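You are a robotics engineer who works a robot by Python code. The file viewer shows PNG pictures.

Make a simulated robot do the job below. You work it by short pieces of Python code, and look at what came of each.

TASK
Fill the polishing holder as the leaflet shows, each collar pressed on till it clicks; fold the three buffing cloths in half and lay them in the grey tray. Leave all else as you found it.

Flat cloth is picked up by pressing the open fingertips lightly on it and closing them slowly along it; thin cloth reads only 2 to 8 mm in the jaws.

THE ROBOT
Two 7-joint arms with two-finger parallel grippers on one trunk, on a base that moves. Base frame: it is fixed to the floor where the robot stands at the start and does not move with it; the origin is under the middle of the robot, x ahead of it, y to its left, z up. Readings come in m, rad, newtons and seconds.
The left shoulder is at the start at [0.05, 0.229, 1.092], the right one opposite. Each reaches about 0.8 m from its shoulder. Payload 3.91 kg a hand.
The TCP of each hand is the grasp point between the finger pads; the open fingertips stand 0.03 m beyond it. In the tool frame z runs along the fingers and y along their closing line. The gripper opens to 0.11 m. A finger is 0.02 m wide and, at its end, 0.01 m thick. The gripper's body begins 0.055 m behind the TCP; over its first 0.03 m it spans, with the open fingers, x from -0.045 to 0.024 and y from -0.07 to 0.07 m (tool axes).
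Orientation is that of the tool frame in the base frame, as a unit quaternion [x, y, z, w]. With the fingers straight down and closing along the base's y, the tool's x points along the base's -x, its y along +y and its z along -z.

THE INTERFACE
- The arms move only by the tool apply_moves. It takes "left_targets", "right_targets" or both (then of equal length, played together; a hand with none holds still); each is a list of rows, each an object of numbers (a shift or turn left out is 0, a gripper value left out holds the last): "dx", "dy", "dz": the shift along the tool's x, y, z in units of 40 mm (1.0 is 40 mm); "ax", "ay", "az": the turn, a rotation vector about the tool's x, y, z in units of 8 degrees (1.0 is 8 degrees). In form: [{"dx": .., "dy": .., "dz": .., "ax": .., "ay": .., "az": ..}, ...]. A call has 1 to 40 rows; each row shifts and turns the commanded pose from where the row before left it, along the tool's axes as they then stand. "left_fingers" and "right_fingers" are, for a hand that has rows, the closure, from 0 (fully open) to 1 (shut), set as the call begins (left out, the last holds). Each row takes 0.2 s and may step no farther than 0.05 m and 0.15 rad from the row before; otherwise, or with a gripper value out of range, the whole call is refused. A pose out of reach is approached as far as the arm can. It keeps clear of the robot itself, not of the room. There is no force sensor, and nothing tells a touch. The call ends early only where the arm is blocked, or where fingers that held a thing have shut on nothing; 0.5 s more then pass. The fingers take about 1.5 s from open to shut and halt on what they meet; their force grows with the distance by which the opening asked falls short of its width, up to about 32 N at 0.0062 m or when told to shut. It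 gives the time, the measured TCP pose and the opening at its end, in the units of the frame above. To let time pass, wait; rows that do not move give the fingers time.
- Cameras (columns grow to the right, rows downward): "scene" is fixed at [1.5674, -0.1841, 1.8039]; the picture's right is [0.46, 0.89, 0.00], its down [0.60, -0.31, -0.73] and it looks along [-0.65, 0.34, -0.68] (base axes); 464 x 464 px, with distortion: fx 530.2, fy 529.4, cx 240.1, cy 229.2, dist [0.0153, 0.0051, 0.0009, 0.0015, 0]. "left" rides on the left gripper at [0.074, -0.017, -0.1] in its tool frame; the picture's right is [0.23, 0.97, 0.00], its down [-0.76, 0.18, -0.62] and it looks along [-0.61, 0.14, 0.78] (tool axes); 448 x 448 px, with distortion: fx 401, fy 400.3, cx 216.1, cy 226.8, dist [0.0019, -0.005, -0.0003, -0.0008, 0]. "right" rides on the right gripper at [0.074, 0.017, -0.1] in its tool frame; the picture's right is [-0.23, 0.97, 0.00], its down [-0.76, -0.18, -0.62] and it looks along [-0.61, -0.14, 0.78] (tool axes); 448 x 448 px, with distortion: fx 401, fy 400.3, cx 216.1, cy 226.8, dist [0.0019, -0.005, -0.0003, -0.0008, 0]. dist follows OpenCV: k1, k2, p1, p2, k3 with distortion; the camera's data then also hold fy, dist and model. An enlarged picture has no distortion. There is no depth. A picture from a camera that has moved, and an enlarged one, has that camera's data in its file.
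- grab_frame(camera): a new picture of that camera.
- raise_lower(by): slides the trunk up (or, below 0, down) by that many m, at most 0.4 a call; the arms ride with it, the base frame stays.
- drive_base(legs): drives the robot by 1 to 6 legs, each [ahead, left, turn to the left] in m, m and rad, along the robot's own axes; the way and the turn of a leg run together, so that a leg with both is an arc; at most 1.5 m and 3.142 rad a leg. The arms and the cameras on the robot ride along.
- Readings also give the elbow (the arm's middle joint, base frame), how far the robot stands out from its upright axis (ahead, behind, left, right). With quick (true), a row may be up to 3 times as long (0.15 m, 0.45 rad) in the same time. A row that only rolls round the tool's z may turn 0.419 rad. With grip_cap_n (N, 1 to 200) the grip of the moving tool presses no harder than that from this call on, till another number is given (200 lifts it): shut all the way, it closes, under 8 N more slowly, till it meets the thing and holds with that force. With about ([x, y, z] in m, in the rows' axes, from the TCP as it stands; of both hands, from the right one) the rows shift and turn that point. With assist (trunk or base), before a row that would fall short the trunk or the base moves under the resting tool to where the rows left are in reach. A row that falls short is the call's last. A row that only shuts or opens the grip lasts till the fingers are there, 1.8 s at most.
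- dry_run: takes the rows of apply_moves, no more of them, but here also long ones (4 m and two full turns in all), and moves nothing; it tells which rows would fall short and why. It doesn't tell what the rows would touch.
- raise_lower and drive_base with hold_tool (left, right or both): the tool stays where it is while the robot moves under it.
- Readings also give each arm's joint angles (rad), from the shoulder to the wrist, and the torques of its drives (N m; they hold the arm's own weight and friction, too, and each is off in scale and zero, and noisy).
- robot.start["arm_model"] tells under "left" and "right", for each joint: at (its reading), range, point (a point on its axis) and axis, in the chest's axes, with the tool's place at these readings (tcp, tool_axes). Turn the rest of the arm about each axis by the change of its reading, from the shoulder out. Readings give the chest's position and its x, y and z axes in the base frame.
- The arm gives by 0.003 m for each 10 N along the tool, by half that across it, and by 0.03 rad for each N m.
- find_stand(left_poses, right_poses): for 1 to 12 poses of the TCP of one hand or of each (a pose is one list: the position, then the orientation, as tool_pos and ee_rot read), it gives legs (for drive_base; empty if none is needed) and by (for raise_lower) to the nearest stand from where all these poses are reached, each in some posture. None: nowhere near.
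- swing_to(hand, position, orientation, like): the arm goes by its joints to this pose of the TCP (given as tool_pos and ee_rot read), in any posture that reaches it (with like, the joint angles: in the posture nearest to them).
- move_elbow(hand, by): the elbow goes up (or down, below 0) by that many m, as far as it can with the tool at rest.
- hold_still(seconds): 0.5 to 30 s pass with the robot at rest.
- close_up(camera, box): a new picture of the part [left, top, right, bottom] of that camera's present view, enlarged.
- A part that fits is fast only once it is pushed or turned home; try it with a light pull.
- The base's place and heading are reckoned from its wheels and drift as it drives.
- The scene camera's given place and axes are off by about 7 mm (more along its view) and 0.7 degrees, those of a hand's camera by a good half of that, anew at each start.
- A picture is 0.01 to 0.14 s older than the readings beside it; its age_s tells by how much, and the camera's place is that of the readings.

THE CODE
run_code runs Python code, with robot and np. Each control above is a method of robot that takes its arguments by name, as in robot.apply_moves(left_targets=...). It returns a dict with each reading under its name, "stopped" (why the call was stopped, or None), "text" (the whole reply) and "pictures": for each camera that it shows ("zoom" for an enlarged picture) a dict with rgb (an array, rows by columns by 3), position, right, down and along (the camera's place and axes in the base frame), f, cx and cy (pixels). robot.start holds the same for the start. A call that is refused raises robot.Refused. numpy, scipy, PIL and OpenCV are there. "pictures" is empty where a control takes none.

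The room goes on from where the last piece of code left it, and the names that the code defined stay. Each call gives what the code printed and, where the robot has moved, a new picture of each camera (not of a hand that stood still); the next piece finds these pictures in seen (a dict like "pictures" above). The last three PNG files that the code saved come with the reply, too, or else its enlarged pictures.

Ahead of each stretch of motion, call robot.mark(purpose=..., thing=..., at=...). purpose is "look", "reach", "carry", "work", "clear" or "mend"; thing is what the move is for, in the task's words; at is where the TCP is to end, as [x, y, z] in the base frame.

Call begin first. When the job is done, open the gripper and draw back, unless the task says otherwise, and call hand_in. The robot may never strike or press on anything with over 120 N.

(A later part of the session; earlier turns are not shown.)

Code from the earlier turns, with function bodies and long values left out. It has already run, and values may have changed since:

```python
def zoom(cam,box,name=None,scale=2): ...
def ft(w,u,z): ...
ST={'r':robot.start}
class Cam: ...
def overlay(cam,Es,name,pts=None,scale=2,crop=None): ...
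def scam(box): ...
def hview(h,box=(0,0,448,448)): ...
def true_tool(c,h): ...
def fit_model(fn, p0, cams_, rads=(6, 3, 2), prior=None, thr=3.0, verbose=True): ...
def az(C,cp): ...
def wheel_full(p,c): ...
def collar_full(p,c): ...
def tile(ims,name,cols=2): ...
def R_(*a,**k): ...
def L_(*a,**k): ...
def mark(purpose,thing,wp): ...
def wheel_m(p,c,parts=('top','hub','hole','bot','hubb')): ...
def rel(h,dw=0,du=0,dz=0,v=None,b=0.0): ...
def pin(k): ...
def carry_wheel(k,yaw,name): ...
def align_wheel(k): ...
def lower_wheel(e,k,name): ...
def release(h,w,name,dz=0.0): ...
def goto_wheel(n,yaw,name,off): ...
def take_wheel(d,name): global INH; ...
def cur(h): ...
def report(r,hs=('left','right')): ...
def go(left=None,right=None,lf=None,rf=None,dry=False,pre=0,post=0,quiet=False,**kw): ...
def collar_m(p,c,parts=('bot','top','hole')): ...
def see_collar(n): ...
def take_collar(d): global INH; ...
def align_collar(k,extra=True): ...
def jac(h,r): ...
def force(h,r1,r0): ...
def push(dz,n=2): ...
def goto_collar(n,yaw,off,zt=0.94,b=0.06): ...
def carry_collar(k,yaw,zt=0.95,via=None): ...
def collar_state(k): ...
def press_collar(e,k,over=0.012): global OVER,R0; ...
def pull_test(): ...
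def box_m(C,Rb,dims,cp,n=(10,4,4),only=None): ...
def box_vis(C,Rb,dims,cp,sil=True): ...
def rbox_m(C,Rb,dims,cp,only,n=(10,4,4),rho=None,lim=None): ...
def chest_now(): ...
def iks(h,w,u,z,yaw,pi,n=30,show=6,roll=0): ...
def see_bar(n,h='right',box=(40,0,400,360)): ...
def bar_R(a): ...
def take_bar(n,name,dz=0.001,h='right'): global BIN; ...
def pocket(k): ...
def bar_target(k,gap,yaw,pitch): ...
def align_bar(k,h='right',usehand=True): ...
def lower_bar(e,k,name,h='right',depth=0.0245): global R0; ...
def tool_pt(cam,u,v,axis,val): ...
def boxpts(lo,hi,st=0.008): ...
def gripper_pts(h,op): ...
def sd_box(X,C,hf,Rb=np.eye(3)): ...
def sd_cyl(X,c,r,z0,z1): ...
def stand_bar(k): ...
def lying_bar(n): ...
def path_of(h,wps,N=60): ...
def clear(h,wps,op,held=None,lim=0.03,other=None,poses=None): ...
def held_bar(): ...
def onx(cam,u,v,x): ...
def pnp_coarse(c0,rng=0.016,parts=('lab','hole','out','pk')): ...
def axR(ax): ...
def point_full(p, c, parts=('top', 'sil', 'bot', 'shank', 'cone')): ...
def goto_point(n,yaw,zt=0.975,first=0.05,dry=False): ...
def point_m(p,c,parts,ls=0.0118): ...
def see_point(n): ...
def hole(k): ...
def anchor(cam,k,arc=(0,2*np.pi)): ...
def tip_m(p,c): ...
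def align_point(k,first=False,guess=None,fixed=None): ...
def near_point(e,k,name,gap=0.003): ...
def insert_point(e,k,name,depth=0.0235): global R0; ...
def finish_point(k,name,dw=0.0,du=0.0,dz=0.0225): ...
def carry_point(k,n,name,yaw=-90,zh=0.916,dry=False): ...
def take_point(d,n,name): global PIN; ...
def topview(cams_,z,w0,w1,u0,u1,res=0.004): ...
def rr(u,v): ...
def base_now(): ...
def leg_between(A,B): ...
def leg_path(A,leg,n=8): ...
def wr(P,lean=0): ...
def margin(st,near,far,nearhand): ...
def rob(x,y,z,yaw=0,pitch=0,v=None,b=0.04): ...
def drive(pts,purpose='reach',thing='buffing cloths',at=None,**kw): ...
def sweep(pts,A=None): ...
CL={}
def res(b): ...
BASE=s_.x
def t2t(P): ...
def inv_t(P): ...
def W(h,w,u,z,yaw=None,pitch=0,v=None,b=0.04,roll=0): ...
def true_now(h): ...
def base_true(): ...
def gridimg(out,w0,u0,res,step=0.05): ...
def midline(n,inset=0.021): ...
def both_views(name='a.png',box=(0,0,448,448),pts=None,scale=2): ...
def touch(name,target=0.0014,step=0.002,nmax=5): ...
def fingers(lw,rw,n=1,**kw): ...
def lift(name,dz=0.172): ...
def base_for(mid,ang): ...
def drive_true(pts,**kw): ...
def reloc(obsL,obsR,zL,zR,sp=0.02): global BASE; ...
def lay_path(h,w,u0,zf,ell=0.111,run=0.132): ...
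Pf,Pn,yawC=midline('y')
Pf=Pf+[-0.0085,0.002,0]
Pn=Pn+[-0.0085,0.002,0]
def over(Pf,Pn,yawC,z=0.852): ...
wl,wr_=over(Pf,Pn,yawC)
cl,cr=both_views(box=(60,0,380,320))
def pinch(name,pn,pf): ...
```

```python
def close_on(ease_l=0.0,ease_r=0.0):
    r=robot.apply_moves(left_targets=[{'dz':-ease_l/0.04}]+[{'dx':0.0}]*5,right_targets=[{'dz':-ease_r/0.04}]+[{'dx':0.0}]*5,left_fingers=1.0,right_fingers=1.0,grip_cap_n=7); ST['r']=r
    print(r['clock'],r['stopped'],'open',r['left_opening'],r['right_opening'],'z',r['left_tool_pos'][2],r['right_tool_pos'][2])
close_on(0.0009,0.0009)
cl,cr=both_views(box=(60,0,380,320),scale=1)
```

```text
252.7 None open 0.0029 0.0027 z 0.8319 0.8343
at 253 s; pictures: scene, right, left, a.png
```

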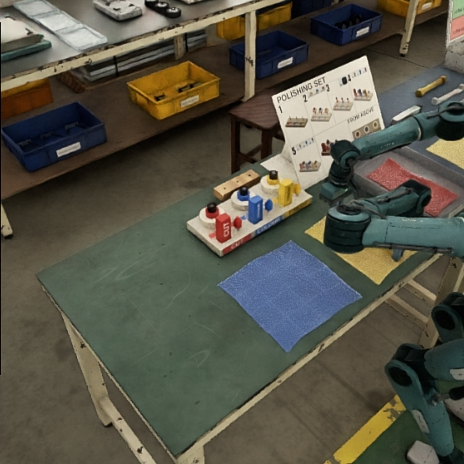

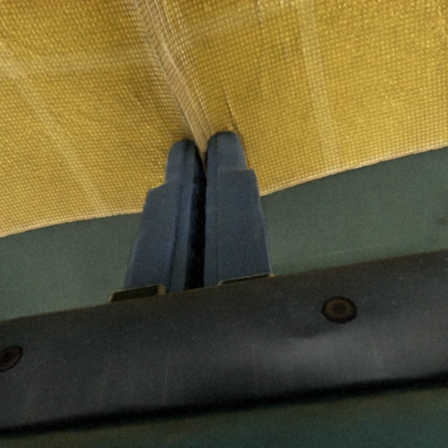

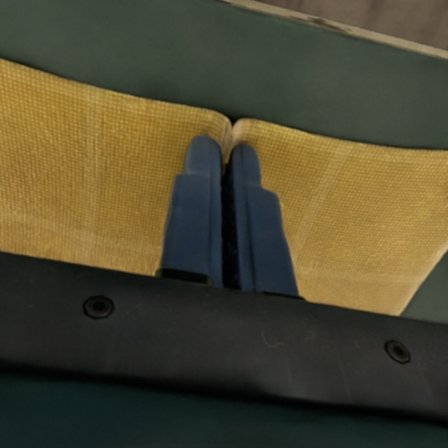

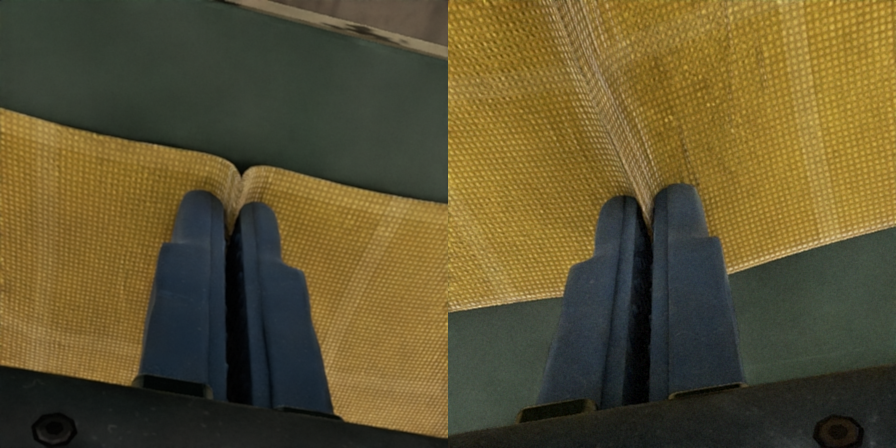

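```python
sep=np.linalg.norm((true_now('left')[0]-true_now('right')[0])[:2]); print(sep)
wn,wf=0.838+sep/2,0.838-sep/2
wl=[rel('left',dz=0.02,v=0.008),rel('left',dz=0.125,v=0.018,b=0.0),rel('left',du=0.02,dw=-0.005,dz=0.176,v=0.02,b=0.03),L_(wn,0.614,1.008,180,v=0.028)]
wr_=[rel('right',dz=0.02,v=0.008),rel('right',dz=0.125,v=0.018,b=0.0),rel('right',du=0.02,dw=-0.005,dz=0.174,v=0.02,b=0.03),R_(wf,0.614,1.008,180,v=0.028)]
go(left=wl,right=wr_,dry=True)
mark('work','yellow buffing cloth',wr_[-1]); go(left=wl,right=wr_,lf=0,rf=0,grip_cap_n=25,pre=1,post=2)
cl,cr=both_views(scale=1)
overlay(scam([320,120,464,264]),[],'b.png',scale=1)
```

```text
0.21818074539920443
18 every row is in reach
left miss mm [ 0.1  0.1 -1.9]
right miss mm [ 0.7  0.4 -2.2]
left wuz [0.9565 0.6129 1.0031] ypr [178.95   0.34  -0.04] open 0.0023 elbow [0.96 0.31 1.21] q [ 1.96  0.14 -1.6   1.84  1.94 -1.5   1.59] tau [10.96, 0.75, 5.86, -1.73, 0.47, 0.07, 0.12]
right wuz [0.739  0.6242 1.0048] ypr [179.42  -0.13  -0.1 ] open 0.0023 elbow [0.92 0.86 1.17] q [ 1.85  0.29 -1.7   1.22 -1.3   1.62 -2.14] tau [17.57, 0.19, 5.15, -1.75, -0.34, -0.04, 0.1]
t 257.0 chest [1.2821 0.5899 1.0921]
at 258 s; pictures: scene, right, left, a.png, b.png
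```

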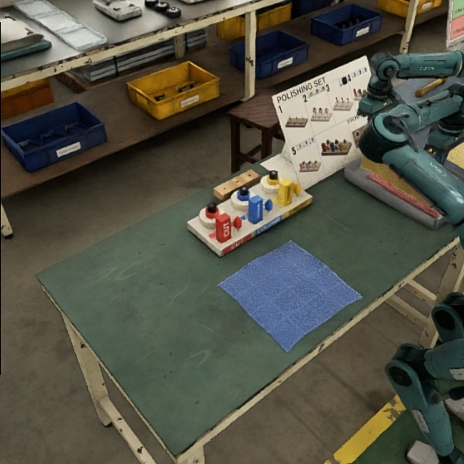

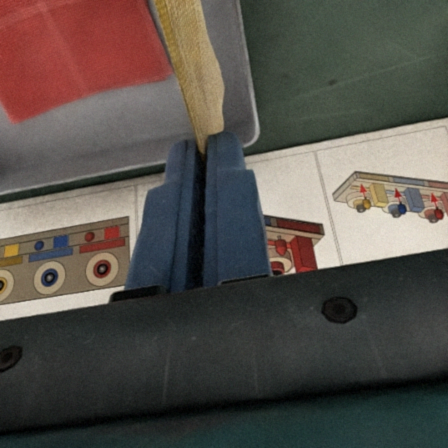

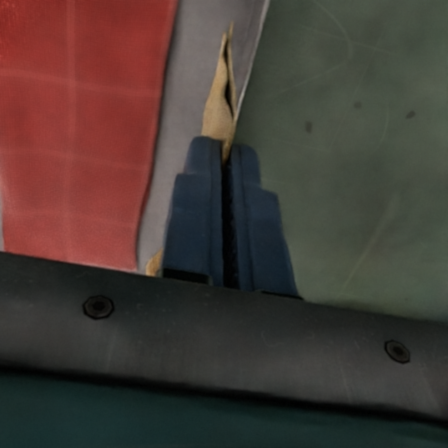

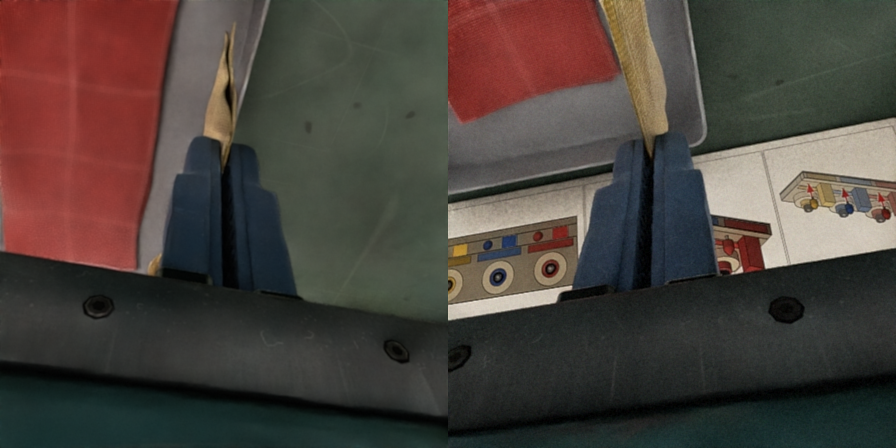

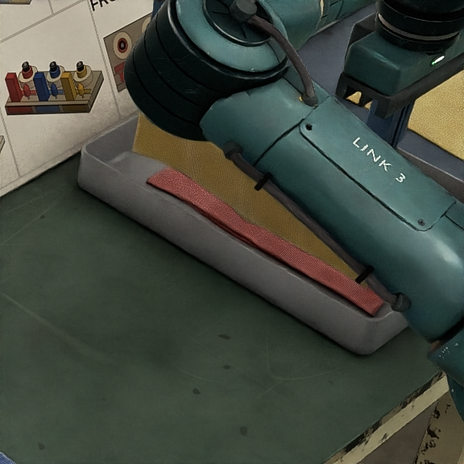

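```python
print('corner',cl.onz(233,23,0.859,1),'rim',cl.onz(262,25,0.839,1),cl.onz(240,110,0.839,1),'red edge',[np.round(cl.onz(u,v,0.806,1),3) for u,v in ((178,0),(168,70),(159,140),(146,200),(137,245))])
def lay_path(h,w,u0,zf,zf1,ell=0.111,run=0.132):
    Z=zf+0.03; Z1=zf1+0.03
    return [W(h,w,u0,Z+ell+0.004,180,b=0.008,v=0.018),W(h,w,u0+0.022,Z+ell-0.008,180,b=0.015,v=0.012),W(h,w,u0+0.062,(Z+Z1)/2+ell-0.042,180,b=0.02,v=0.012),W(h,w,u0+run-0.027,Z1+0.026,180,b=0.015,v=0.012),W(h,w,u0+run,Z1+0.007,180,v=0.01)]
wl=lay_path('left',wn,0.615,0.807,0.812,run=0.13); wr_=lay_path('right',wf,0.615,0.807,0.812,run=0.13)
mark('carry','yellow buffing cloth',wr_[-1]); go(left=wl,right=wr_)
cl,cr=both_views(scale=1)
overlay(scam([335,130,464,259]),[],'b.png')
```

```text
corner [0.973  0.6074 0.859 ] rim [0.9721 0.5882 0.839 ] [0.9172 0.5869 0.839 ] red edge [array([0.968, 0.642, 0.806]), array([0.921, 0.641, 0.806]), array([0.864, 0.64 , 0.806]), array([0.802, 0.643, 0.806]), array([0.745, 0.645, 0.806])]
left miss mm [-1.4 -0.5  0.7]
right miss mm [ 0.4 -0.5 -0.6]
left wuz [0.9568 0.7433 0.8467] ypr [179.18   0.71   0.16] open 0.0023 elbow [0.96 0.46 1.12] q [ 1.68 -0.33 -1.84  1.44  1.71 -1.28  1.64] tau [9.29, -1.07, 5.83, 1.04, 0.88, 0.36, 0.14]
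right wuz [0.7406 0.7542 0.8474] ypr [179.29  -0.23   0.02] open 0.0025 elbow [0.94 0.96 1.1 ] q [ 1.63  0.64 -1.84  1.45 -1.49  1.35 -2.26] tau [16.6, -0.03, 6.26, -1.3, -0.79, -0.45, 0.05]
t 262.3 chest [1.2822 0.59   1.0924]
at 262 s; pictures: scene, right, left, a.png, b.png
```

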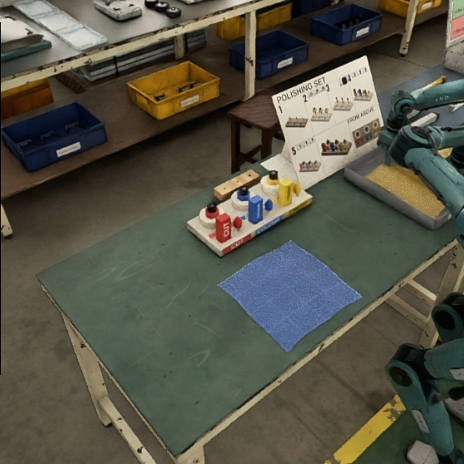

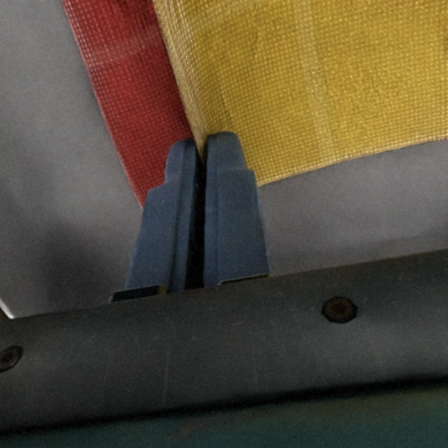

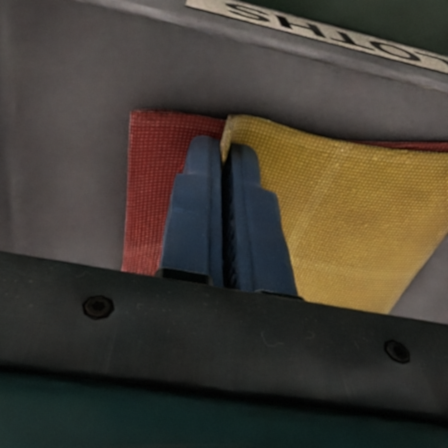

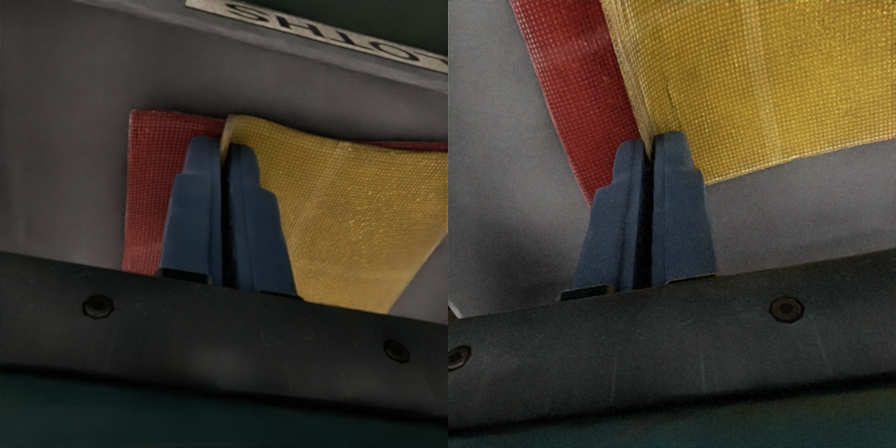

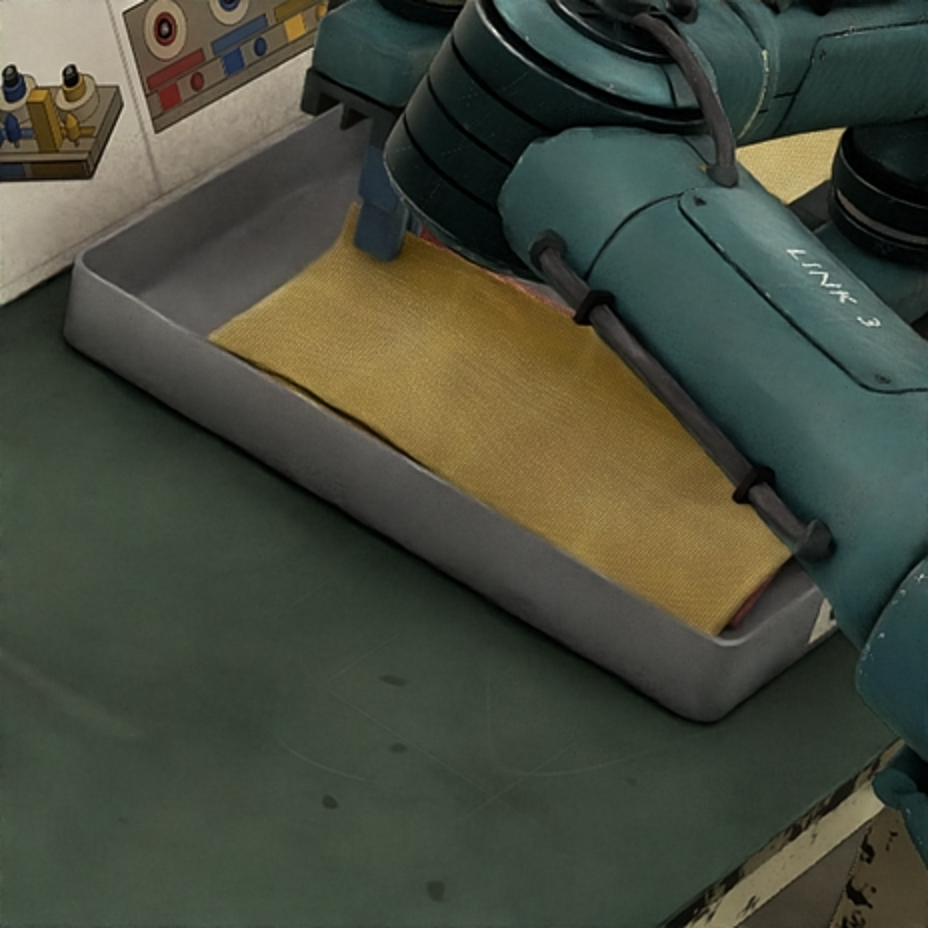

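```python
def let_go(name,du=0.016):
    w=lambda h:[rel(h,du=du,dz=0.003,v=0.005,b=0.004),rel(h,du=du,dz=0.02,v=0.01,b=0.01),rel(h,du=-0.02,dz=0.095,v=0.03)]
    wl,wr_=w('left'),w('right'); go(left=wl,right=wr_,dry=True)
    mark('clear',name,wr_[-1]); go(left=wl,right=wr_,lf=0.026,rf=0.026,pre=1)
let_go('yellow buffing cloth')
cl,cr=both_views(scale=2)
```

```text
9 every row is in reach
left miss mm [2.  0.5 0. ]
right miss mm [-1.1  0.3  1.7]
left wuz [0.9588 0.7238 0.9417] ypr [179.18   0.08  -0.35] open 0.0265 elbow [0.96 0.42 1.17] q [ 1.84 -0.22 -1.67  1.53  1.84 -1.42  1.64] tau [10.66, 1.63, 5.76, -1.94, 0.11, -0.01, 0.03]
right wuz [0.7395 0.7345 0.9441] ypr [179.29  -0.24  -0.09] open 0.0256 elbow [0.94 0.95 1.15] q [ 1.79  0.6  -1.78  1.44 -1.38  1.52 -2.24] tau [15.78, -1.08, 6.22, -1.06, 0.07, 0.11, 0.11]
t 265.1 chest [1.2822 0.5899 1.092 ]
at 265 s; pictures: scene, right, left, a.png
```

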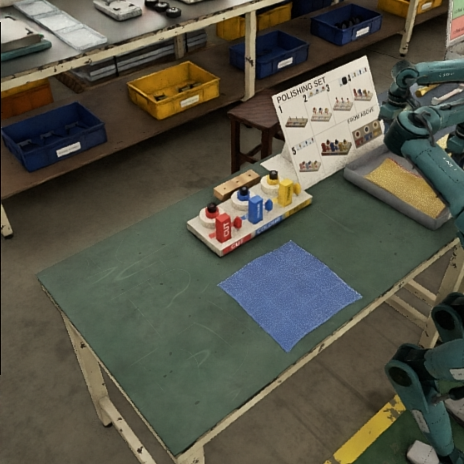

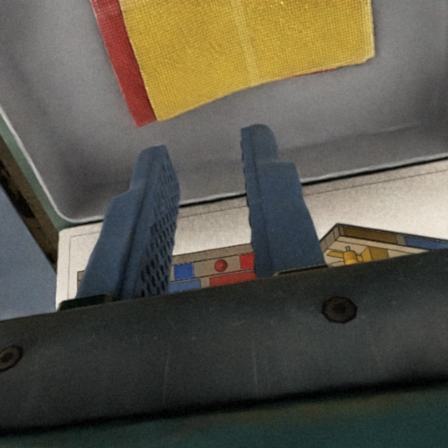

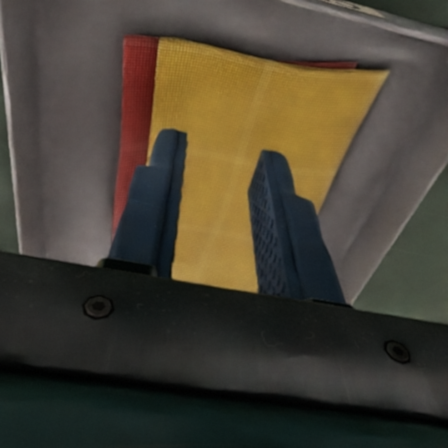

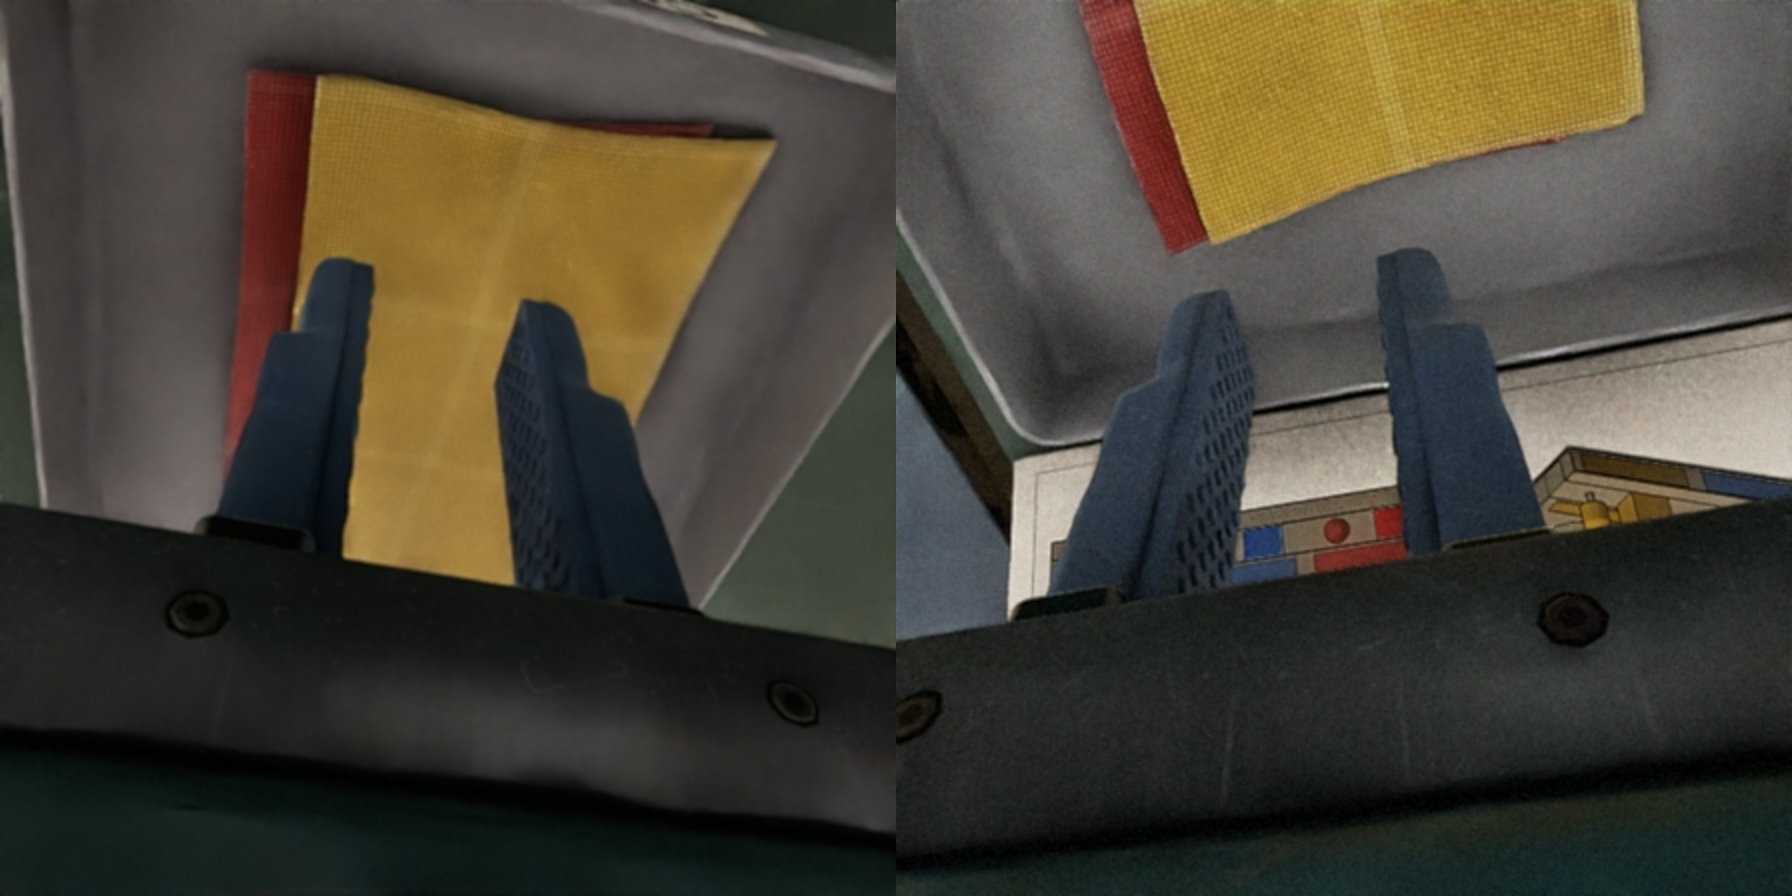

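```python
print([np.round(x,3) for x in (cl.onz(318,75,0.814),cl.onz(776,140,0.81),cr.onz(1212-896,245,0.814),cr.onz(1643-896,115,0.81))])
STAND=base_true(); print(STAND)
Pf,Pn,yawC=midline('b'); Pf=Pf+[-0.0085,0.002,0]; Pn=Pn+[-0.0085,0.002,0]; print(Pf,Pn,yawC)
r=drive_true([(1.305,0.2,183)],purpose='reach',thing='blue buffing cloth',at=ft(Pf[0],Pf[1],0.85))
wl,wr_=over(Pf,Pn,yawC)
clear('left',wl,0.05); clear('right',wr_,0.05); go(left=wl,right=wr_,dry=True)
cl,cr=both_views(scale=1)
```

```text
[array([0.961, 0.757, 0.814]), array([0.974, 0.628, 0.81 ]), array([0.708, 0.767, 0.814]), array([0.717, 0.639, 0.81 ])]
[   1.2704    0.5897 -175.0363]
[0.7815 0.139  0.806 ] [0.9986 0.1334 0.806 ] 178.50195945412864
left wuz [0.9937 0.3523 0.9413] ypr [177.46  -0.03  -0.34] open 0.0265 elbow [0.98 0.05 1.17] q [ 1.84 -0.22 -1.67  1.53  1.84 -1.42  1.63] tau [10.99, 1.9, 5.67, -1.62, 0.04, 0.06, 0.08]
right wuz [0.7747 0.3695 0.9436] ypr [177.57  -0.24  -0.09] open 0.0256 elbow [0.98 0.58 1.15] q [ 1.79  0.6  -1.78  1.44 -1.38  1.52 -2.24] tau [16.1, -0.68, 6.22, -0.38, 0.02, 0.09, 0.08]
t 268.9 chest [1.313  0.2087 1.0921]
base [1.3157 0.205 ] -177.3643477229801 [0.58, 0.3, 0.3, 0.46]
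finger-table 18@60
finger-table 18@60
11 every row is in reach
at 269 s; pictures: scene, right, left, a.png
```

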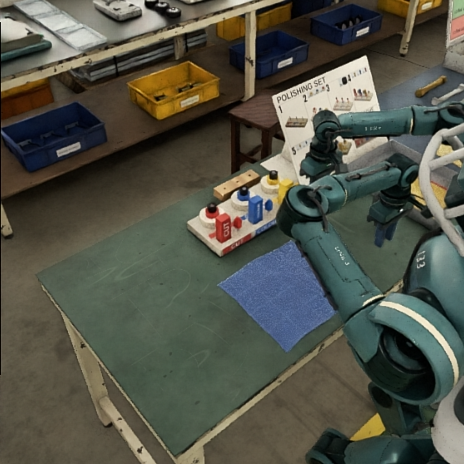

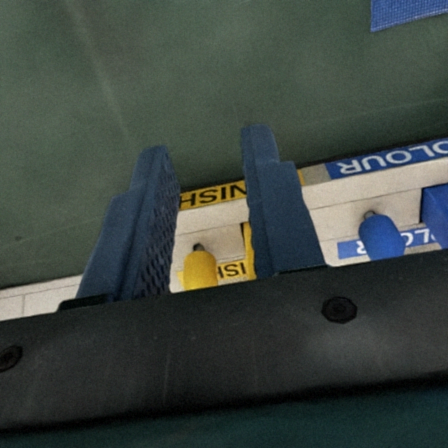

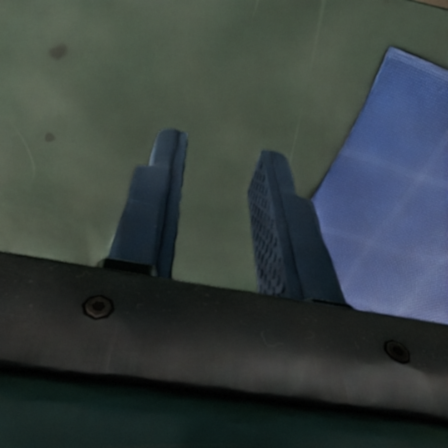

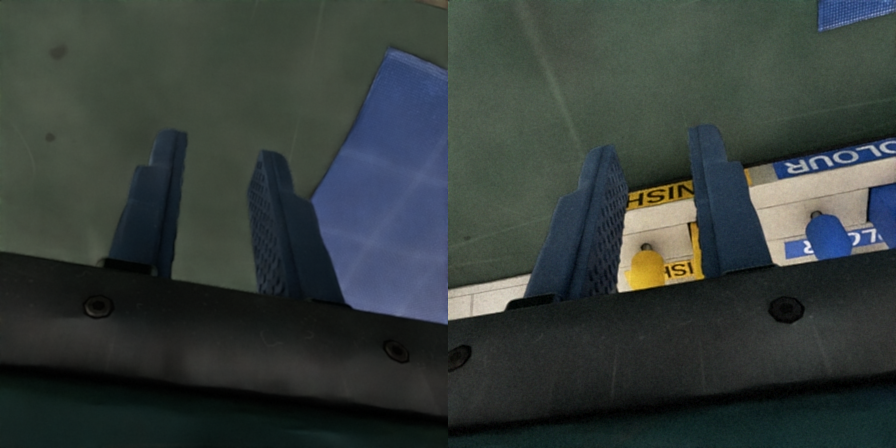

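```python
print(base_true()); print(true_now('left')); print(true_now('right'))
print(wl); print(wr_)
print(CL['b'], Pf, Pn, yawC)
```

```text
[   1.3119    0.2072 -176.5833]
(array([0.9879, 0.3541, 0.9443]), array([[ 0.9995, -0.0307,  0.0007],
       [-0.0307, -0.9995,  0.006 ],
       [ 0.0005, -0.006 , -1.    ]]))
(array([0.7687, 0.3603, 0.9446]), array([[ 0.9996, -0.0287,  0.0042],
       [-0.0287, -0.9996,  0.0015],
       [ 0.0042, -0.0016, -1.    ]]))
[(array([0.9435, 0.3689, 0.927 ]), array([[ 0.9833,  0.1818,  0.    ],
       [ 0.1818, -0.9833,  0.    ],
       [ 0.    ,  0.    , -1.    ]]), None, 0.06), (array([0.9476, 0.3493, 0.849 ]), array([[ 0.9833,  0.1818,  0.    ],
       [ 0.1818, -0.9833,  0.    ],
       [ 0.    ,  0.    , -1.    ]]), 0.02, 0.04)]
[(array([0.7283, 0.3372, 0.929 ]), array([[ 0.9833,  0.1818,  0.    ],
       [ 0.1818, -0.9833,  0.    ],
       [ 0.    ,  0.    , -1.    ]]), None, 0.06), (array([0.7324, 0.3177, 0.851 ]), array([[ 0.9833,  0.1818,  0.    ],
       [ 0.1818, -0.9833,  0.    ],
       [ 0.    ,  0.    , -1.    ]]), 0.02, 0.04)]
[[0.7685 0.0094 0.806 ]
 [0.7696 0.2657 0.806 ]
 [1.0305 0.2585 0.806 ]
 [1.0257 0.0031 0.806 ]] [0.7815 0.139  0.806 ] [0.9986 0.1334 0.806 ] 178.50195945412864
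at 269 s; pictures: none, as the robot has not moved
```

```python
zL=Cam(zoom('left',(0,0,448,448))); zR=Cam(zoom('right',(0,0,448,448)))
cl,cr=both_views(pts=np.array(CL['b']))
```

```text
at 269 s; pictures: a.png
```

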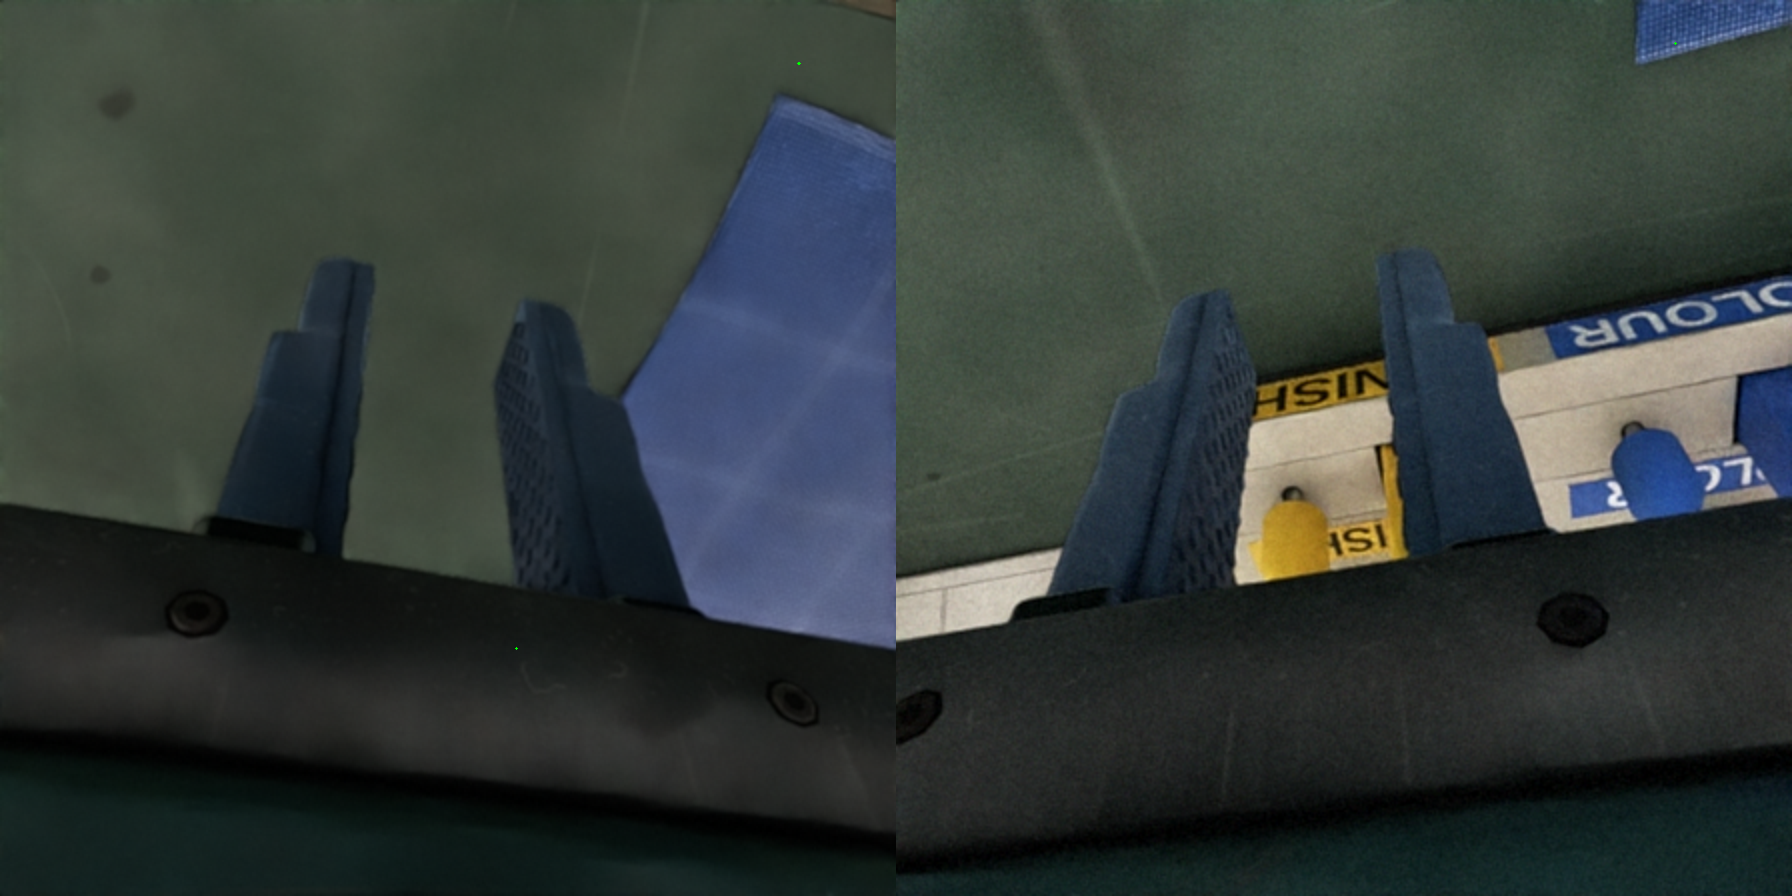

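```python
print(zL.onz(780,94,0.806), CL['b'][2]); print(zR.onz(739,63,0.806), CL['b'][1])
B_old=BASE.copy()
reloc([((780,94),np.array(CL['b'][2]))],[((739,63),np.array(CL['b'][1]))],zL,zR)
wl,wr_=over(Pf,Pn,yawC)
print(clear('left',wl,0.05),clear('right',wr_,0.05))
go(left=wl,right=wr_,dry=True)
cl,cr=both_views(pts=np.array(CL['b']))
```

```text
[1.0269 0.2617 0.806 ] [1.0305 0.2585 0.806 ]
[0.7748 0.283  0.806 ] [0.7696 0.2657 0.806 ]
BASE [ 0.003  -0.0396  0.042 ] [-0.0029 -0.001   0.0029  0.001   0.    ]
[   1.3188    0.213  -174.9604] [0.9909 0.3507 0.9443] [0.7713 0.3507 0.9446]
finger-table 18@60
finger-table 18@60
None None
11 every row is in reach
at 269 s; pictures: scene, a.png
```

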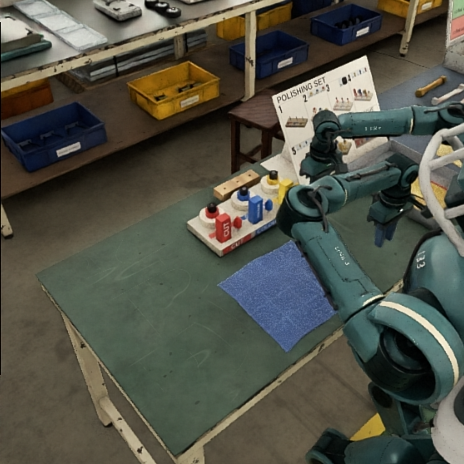

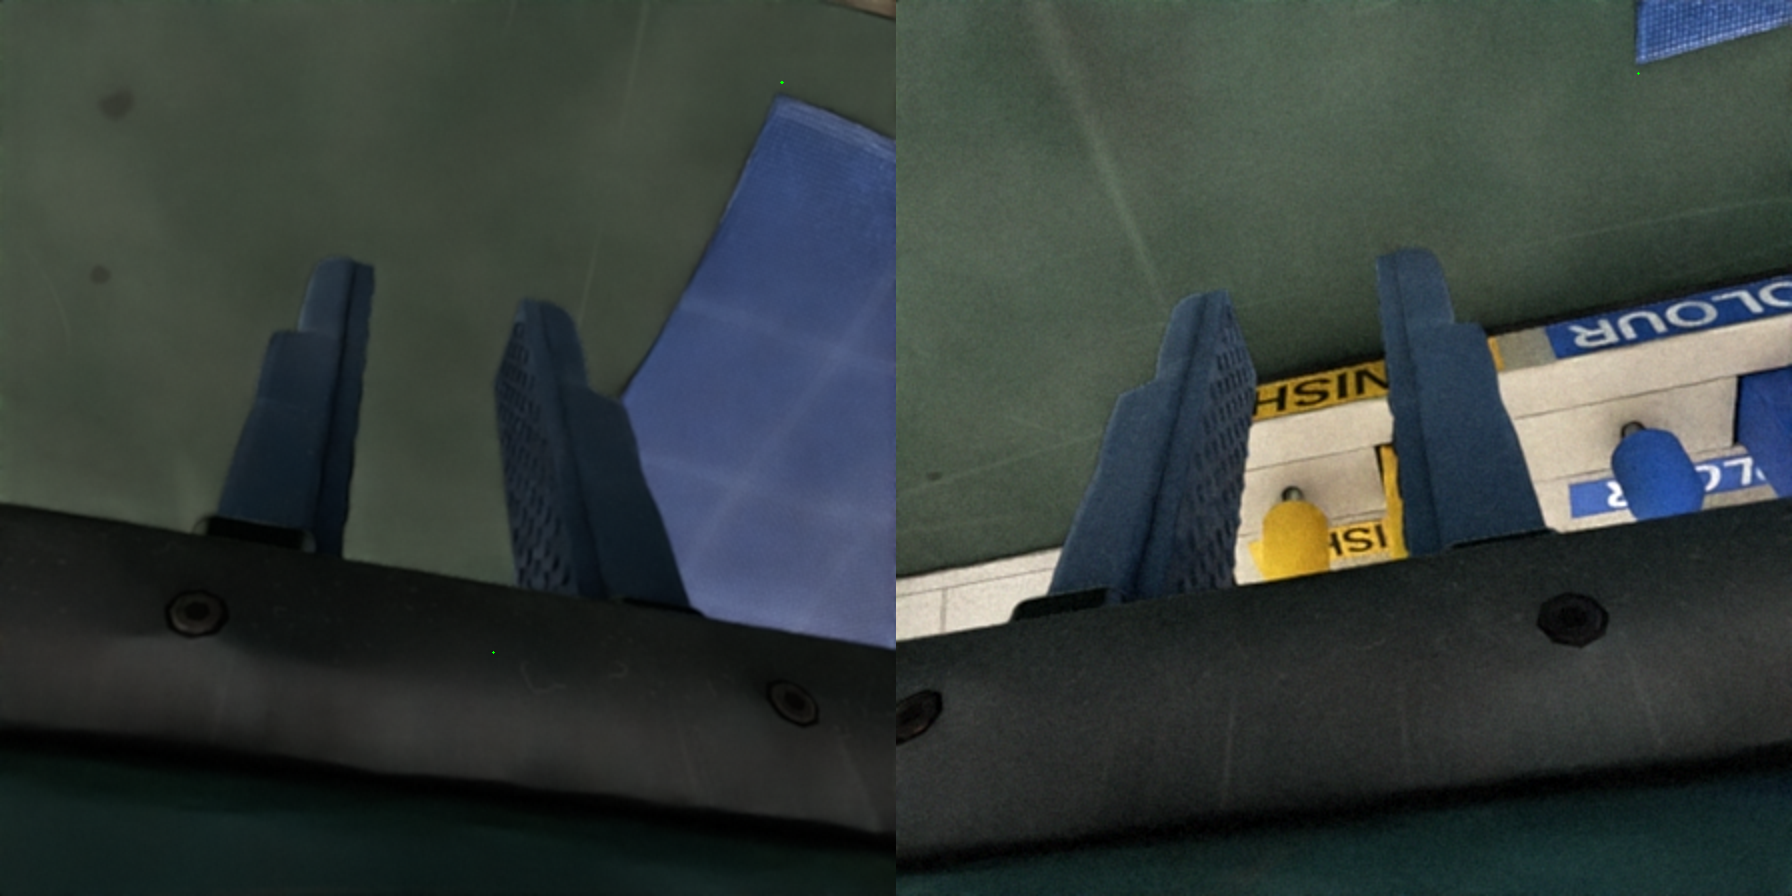

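```python
zL=Cam(zoom('left',(0,0,448,448))); zR=Cam(zoom('right',(0,0,448,448)))
a=cl.onz(780,94,0.806); b=cl.onz(622,393,0.806); print(a,b,np.degrees(np.arctan2(*(a-b)[1::-1])))
a2=cr.onz(739,63,0.806); b2=cr.onz(740,2,0.806); print(a2,b2,np.degrees(np.arctan2(*(b2-a2)[1::-1])), np.degrees(np.arctan2(*(a-a2)[1::-1])))
print(cr.onz(360,386,0.806),cr.onz(890,277,0.806),cr.onz(2,577,0.83))
print(cl.onz(685,297,0.806))
```

```text
[1.0277 0.2575 0.806 ] [0.9229 0.2625 0.806 ] -2.709588530884905
[0.7725 0.2667 0.806 ] [0.7875 0.2666 0.806 ] -0.4600547877972512 -2.0678175002532106
[0.6945 0.3964 0.806 ] [0.6968 0.2188 0.806 ] [0.6557 0.5486 0.83  ]
[0.9634 0.2567 0.806 ]
at 269 s; pictures: 450_zoom.png, 451_zoom.png
```

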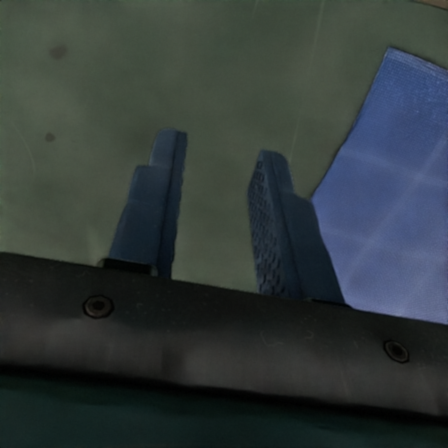

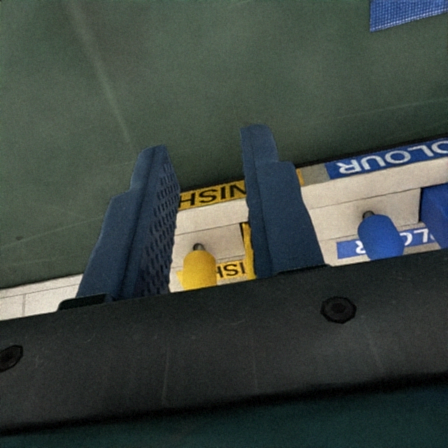

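```python
mark('reach','blue buffing cloth',wr_[-1]); r=go(left=wl,right=wr_,lf=0.05,rf=0.05); cl,cr=both_views(box=(60,0,380,320))
print(true_now('left')[0],true_now('right')[0])
```

```text
left miss mm [0.5 0.7 0.4]
right miss mm [ 0.4  1.  -0.5]
left wuz [0.9928 0.1356 0.8494] ypr [176.08  -0.     0.  ] open 0.0504 elbow [ 0.99 -0.15  1.12] q [ 1.71  0.46 -1.9   2.15  1.53 -1.28  1.57] tau [11.29, 0.07, 5.18, 0.12, 0.09, 0.03, 0.1]
right wuz [0.7764 0.1586 0.8505] ypr [176.08  -0.23   0.02] open 0.0506 elbow [0.94 0.4  1.09] q [ 1.58 -0.01 -1.79  1.   -1.43  1.39 -2.04] tau [17.25, -0.3, 4.95, -0.31, -0.03, 0.02, 0.02]
t 271.5 chest [1.313  0.2099 1.0923]
[0.9991 0.1341 0.8524] [0.7819 0.1401 0.8515]
at 271 s; pictures: scene, right, left, a.png
```

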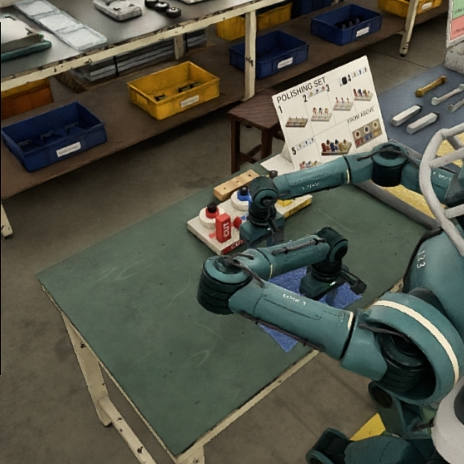

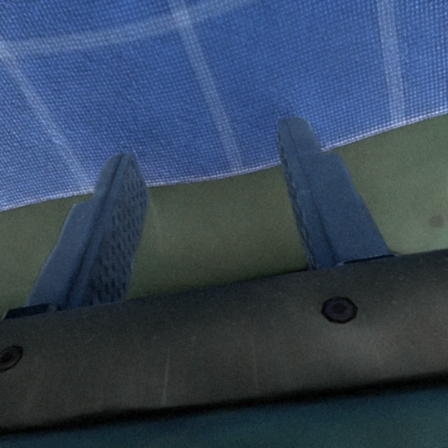

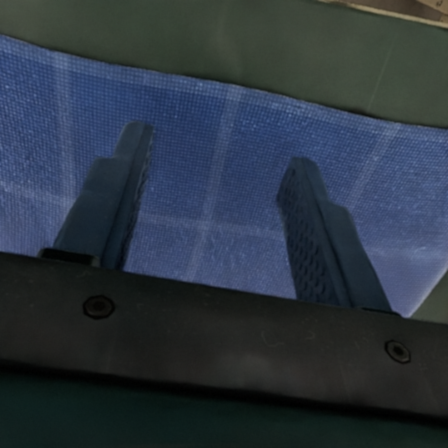

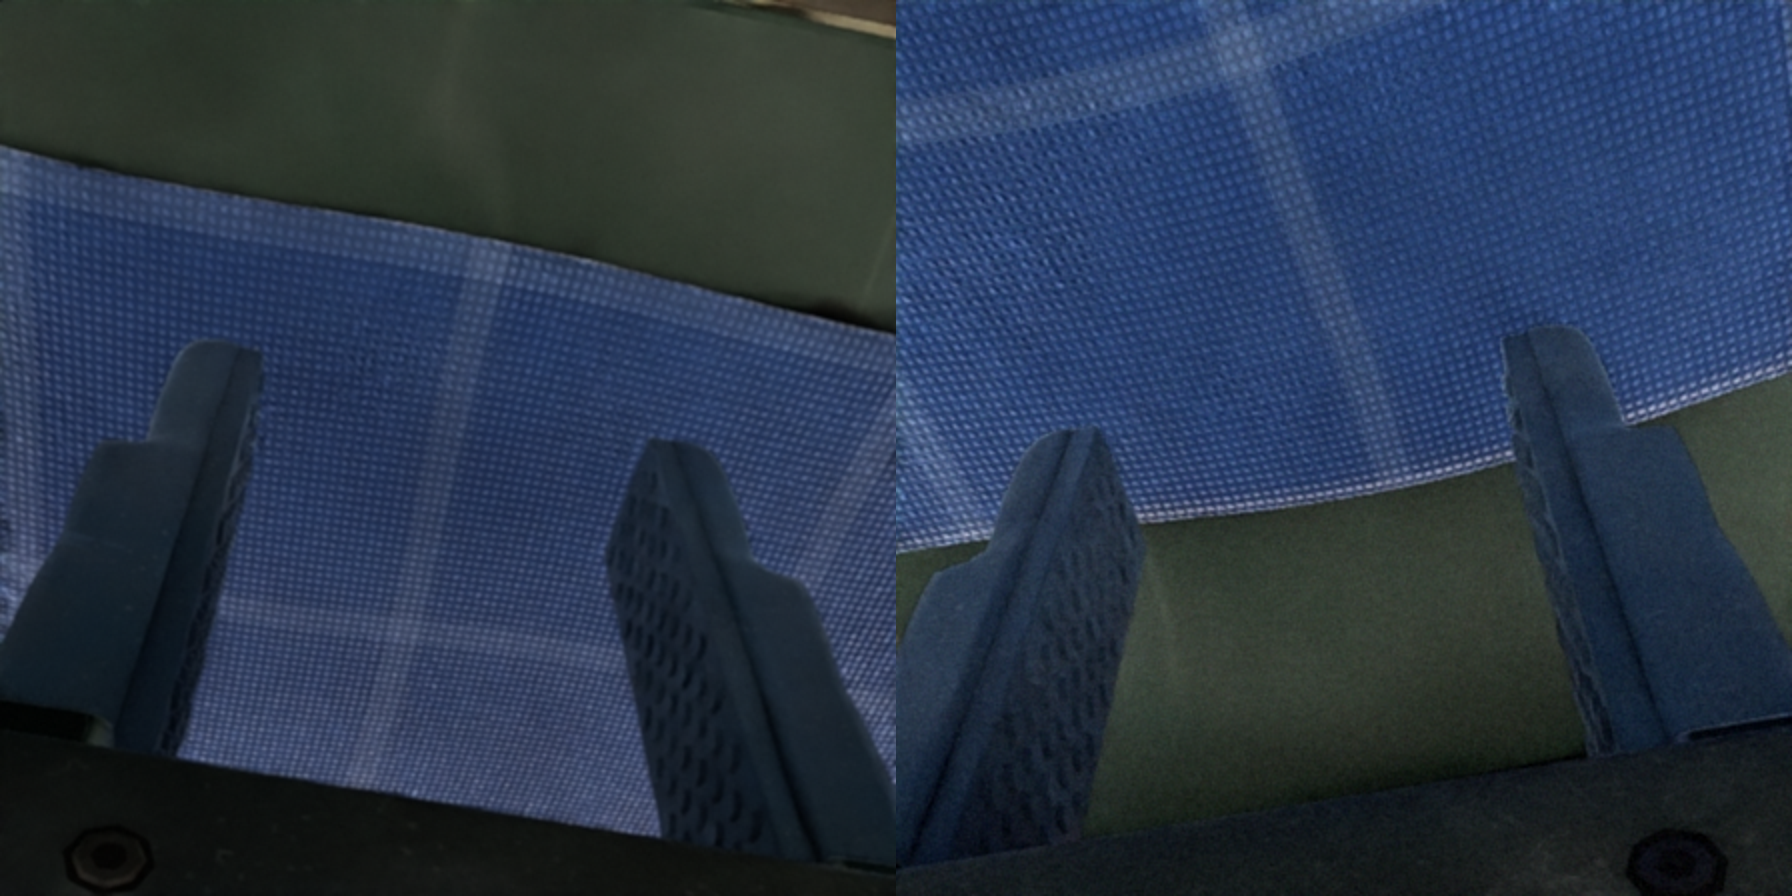

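```python
En=cl.onz(492,238,0.803); Ef=cr.onz(501,478,0.8055); print(En,Ef,np.linalg.norm(En-Ef))
print(true_tool(cl,'left')[0],true_tool(cr,'right')[0])
```

```text
[1.0242 0.1288 0.803 ] [0.7665 0.1361 0.8055] 0.25780925205835803
[0.9987 0.1301 0.8487] [0.7818 0.1446 0.8515]
at 271 s; pictures: none, as the robot has not moved
```

```python
pinch('blue buffing cloth',(492,238),(501,478))
```

```text
length 0.25779713040856367
[ 0.0044 -0.0007 -0.0457] [ 0.0057 -0.0091 -0.046 ]
left miss mm [-0.3  0.5 -0.5]
right miss mm [-0.7 -0.3  0.6]
left wuz [0.997  0.1353 0.833 ] ypr [176.08  -0.     0.  ] open 0.0504 elbow [ 0.99 -0.15  1.12] q [ 1.69  0.44 -1.94  2.15  1.48 -1.25  1.59] tau [11.05, -0.5, 4.93, 0.02, 0.15, 0.01, 0.09]
right wuz [0.7813 0.1492 0.8366] ypr [175.96  -0.23   0.02] open 0.0506 elbow [0.95 0.39 1.08] q [ 1.56 -0.03 -1.8   0.98 -1.45  1.37 -2.03] tau [16.82, -0.91, 4.83, -0.35, -0.04, 0.03, 0.01]
t 272.8 chest [1.313  0.2099 1.0932]
[ 0.2758  0.0025 -0.8579] [ 0.0978 -0.1718 -0.727 ]
{'left': (0.8327, 2.2, np.float64(-5.5)), 'right': (0.8349, 0.8, np.float64(-1.6))}
{'left': (0.8327, 2.2, np.float64(-5.1)), 'right': (0.8347, 1.2, np.float64(-3.9))}
at 274 s; pictures: scene, right, left
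```

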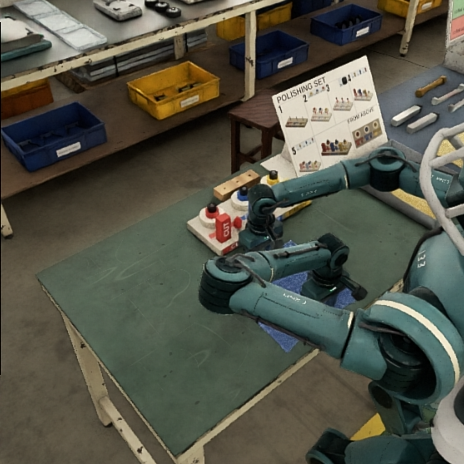

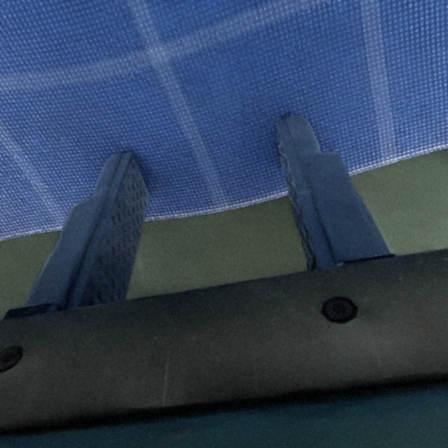

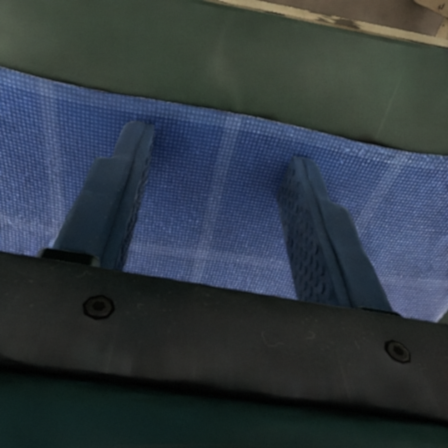

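```python
close_on(0.0005,0.0)
```

```text
278.4 None open 0.0027 0.0029 z 0.8326 0.8348
at 278 s; pictures: scene, right, left
```

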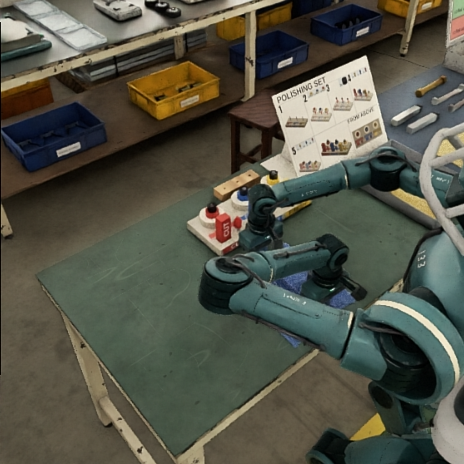

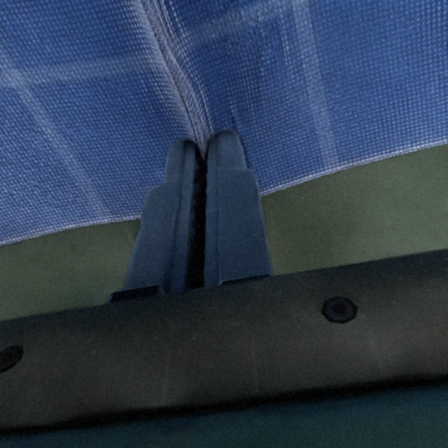

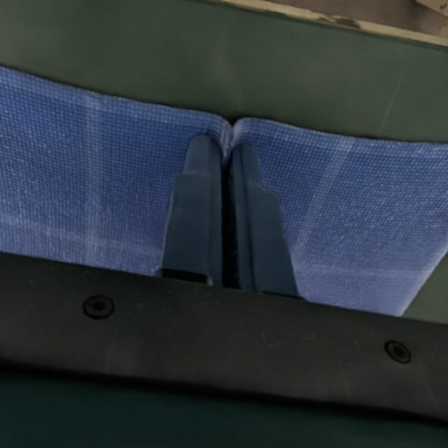

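```python
r=lift('blue buffing cloth'); print(true_now('left')[0],true_now('right')[0], base_true())
```

```text
left miss mm [ 0.3 -0.8 -2. ]
right miss mm [ 0.   0.5 -1.3]
left wuz [0.997  0.1347 1.0046] ypr [176.19  -0.02  -0.23] open 0.0023 elbow [ 1.02 -0.17  1.2 ] q [ 1.98  0.51 -1.62  2.12  1.96 -1.52  1.48] tau [10.27, -0.56, 4.82, -2.3, 0.03, 0.09, 0.1]
right wuz [0.7818 0.1497 1.0055] ypr [176.31  -0.22   0.13] open 0.0023 elbow [0.96 0.39 1.17] q [ 1.83 -0.03 -1.68  0.94 -1.29  1.63 -2.06] tau [17.66, 0.74, 5.08, -1.17, 0.04, 0.15, -0.02]
t 281.6 chest [1.313  0.2096 1.092 ]
[1.0033 0.1334 1.0076] [0.7877 0.1314 1.0065] [   1.3187    0.2133 -174.9604]
at 282 s; pictures: scene, right, left
```

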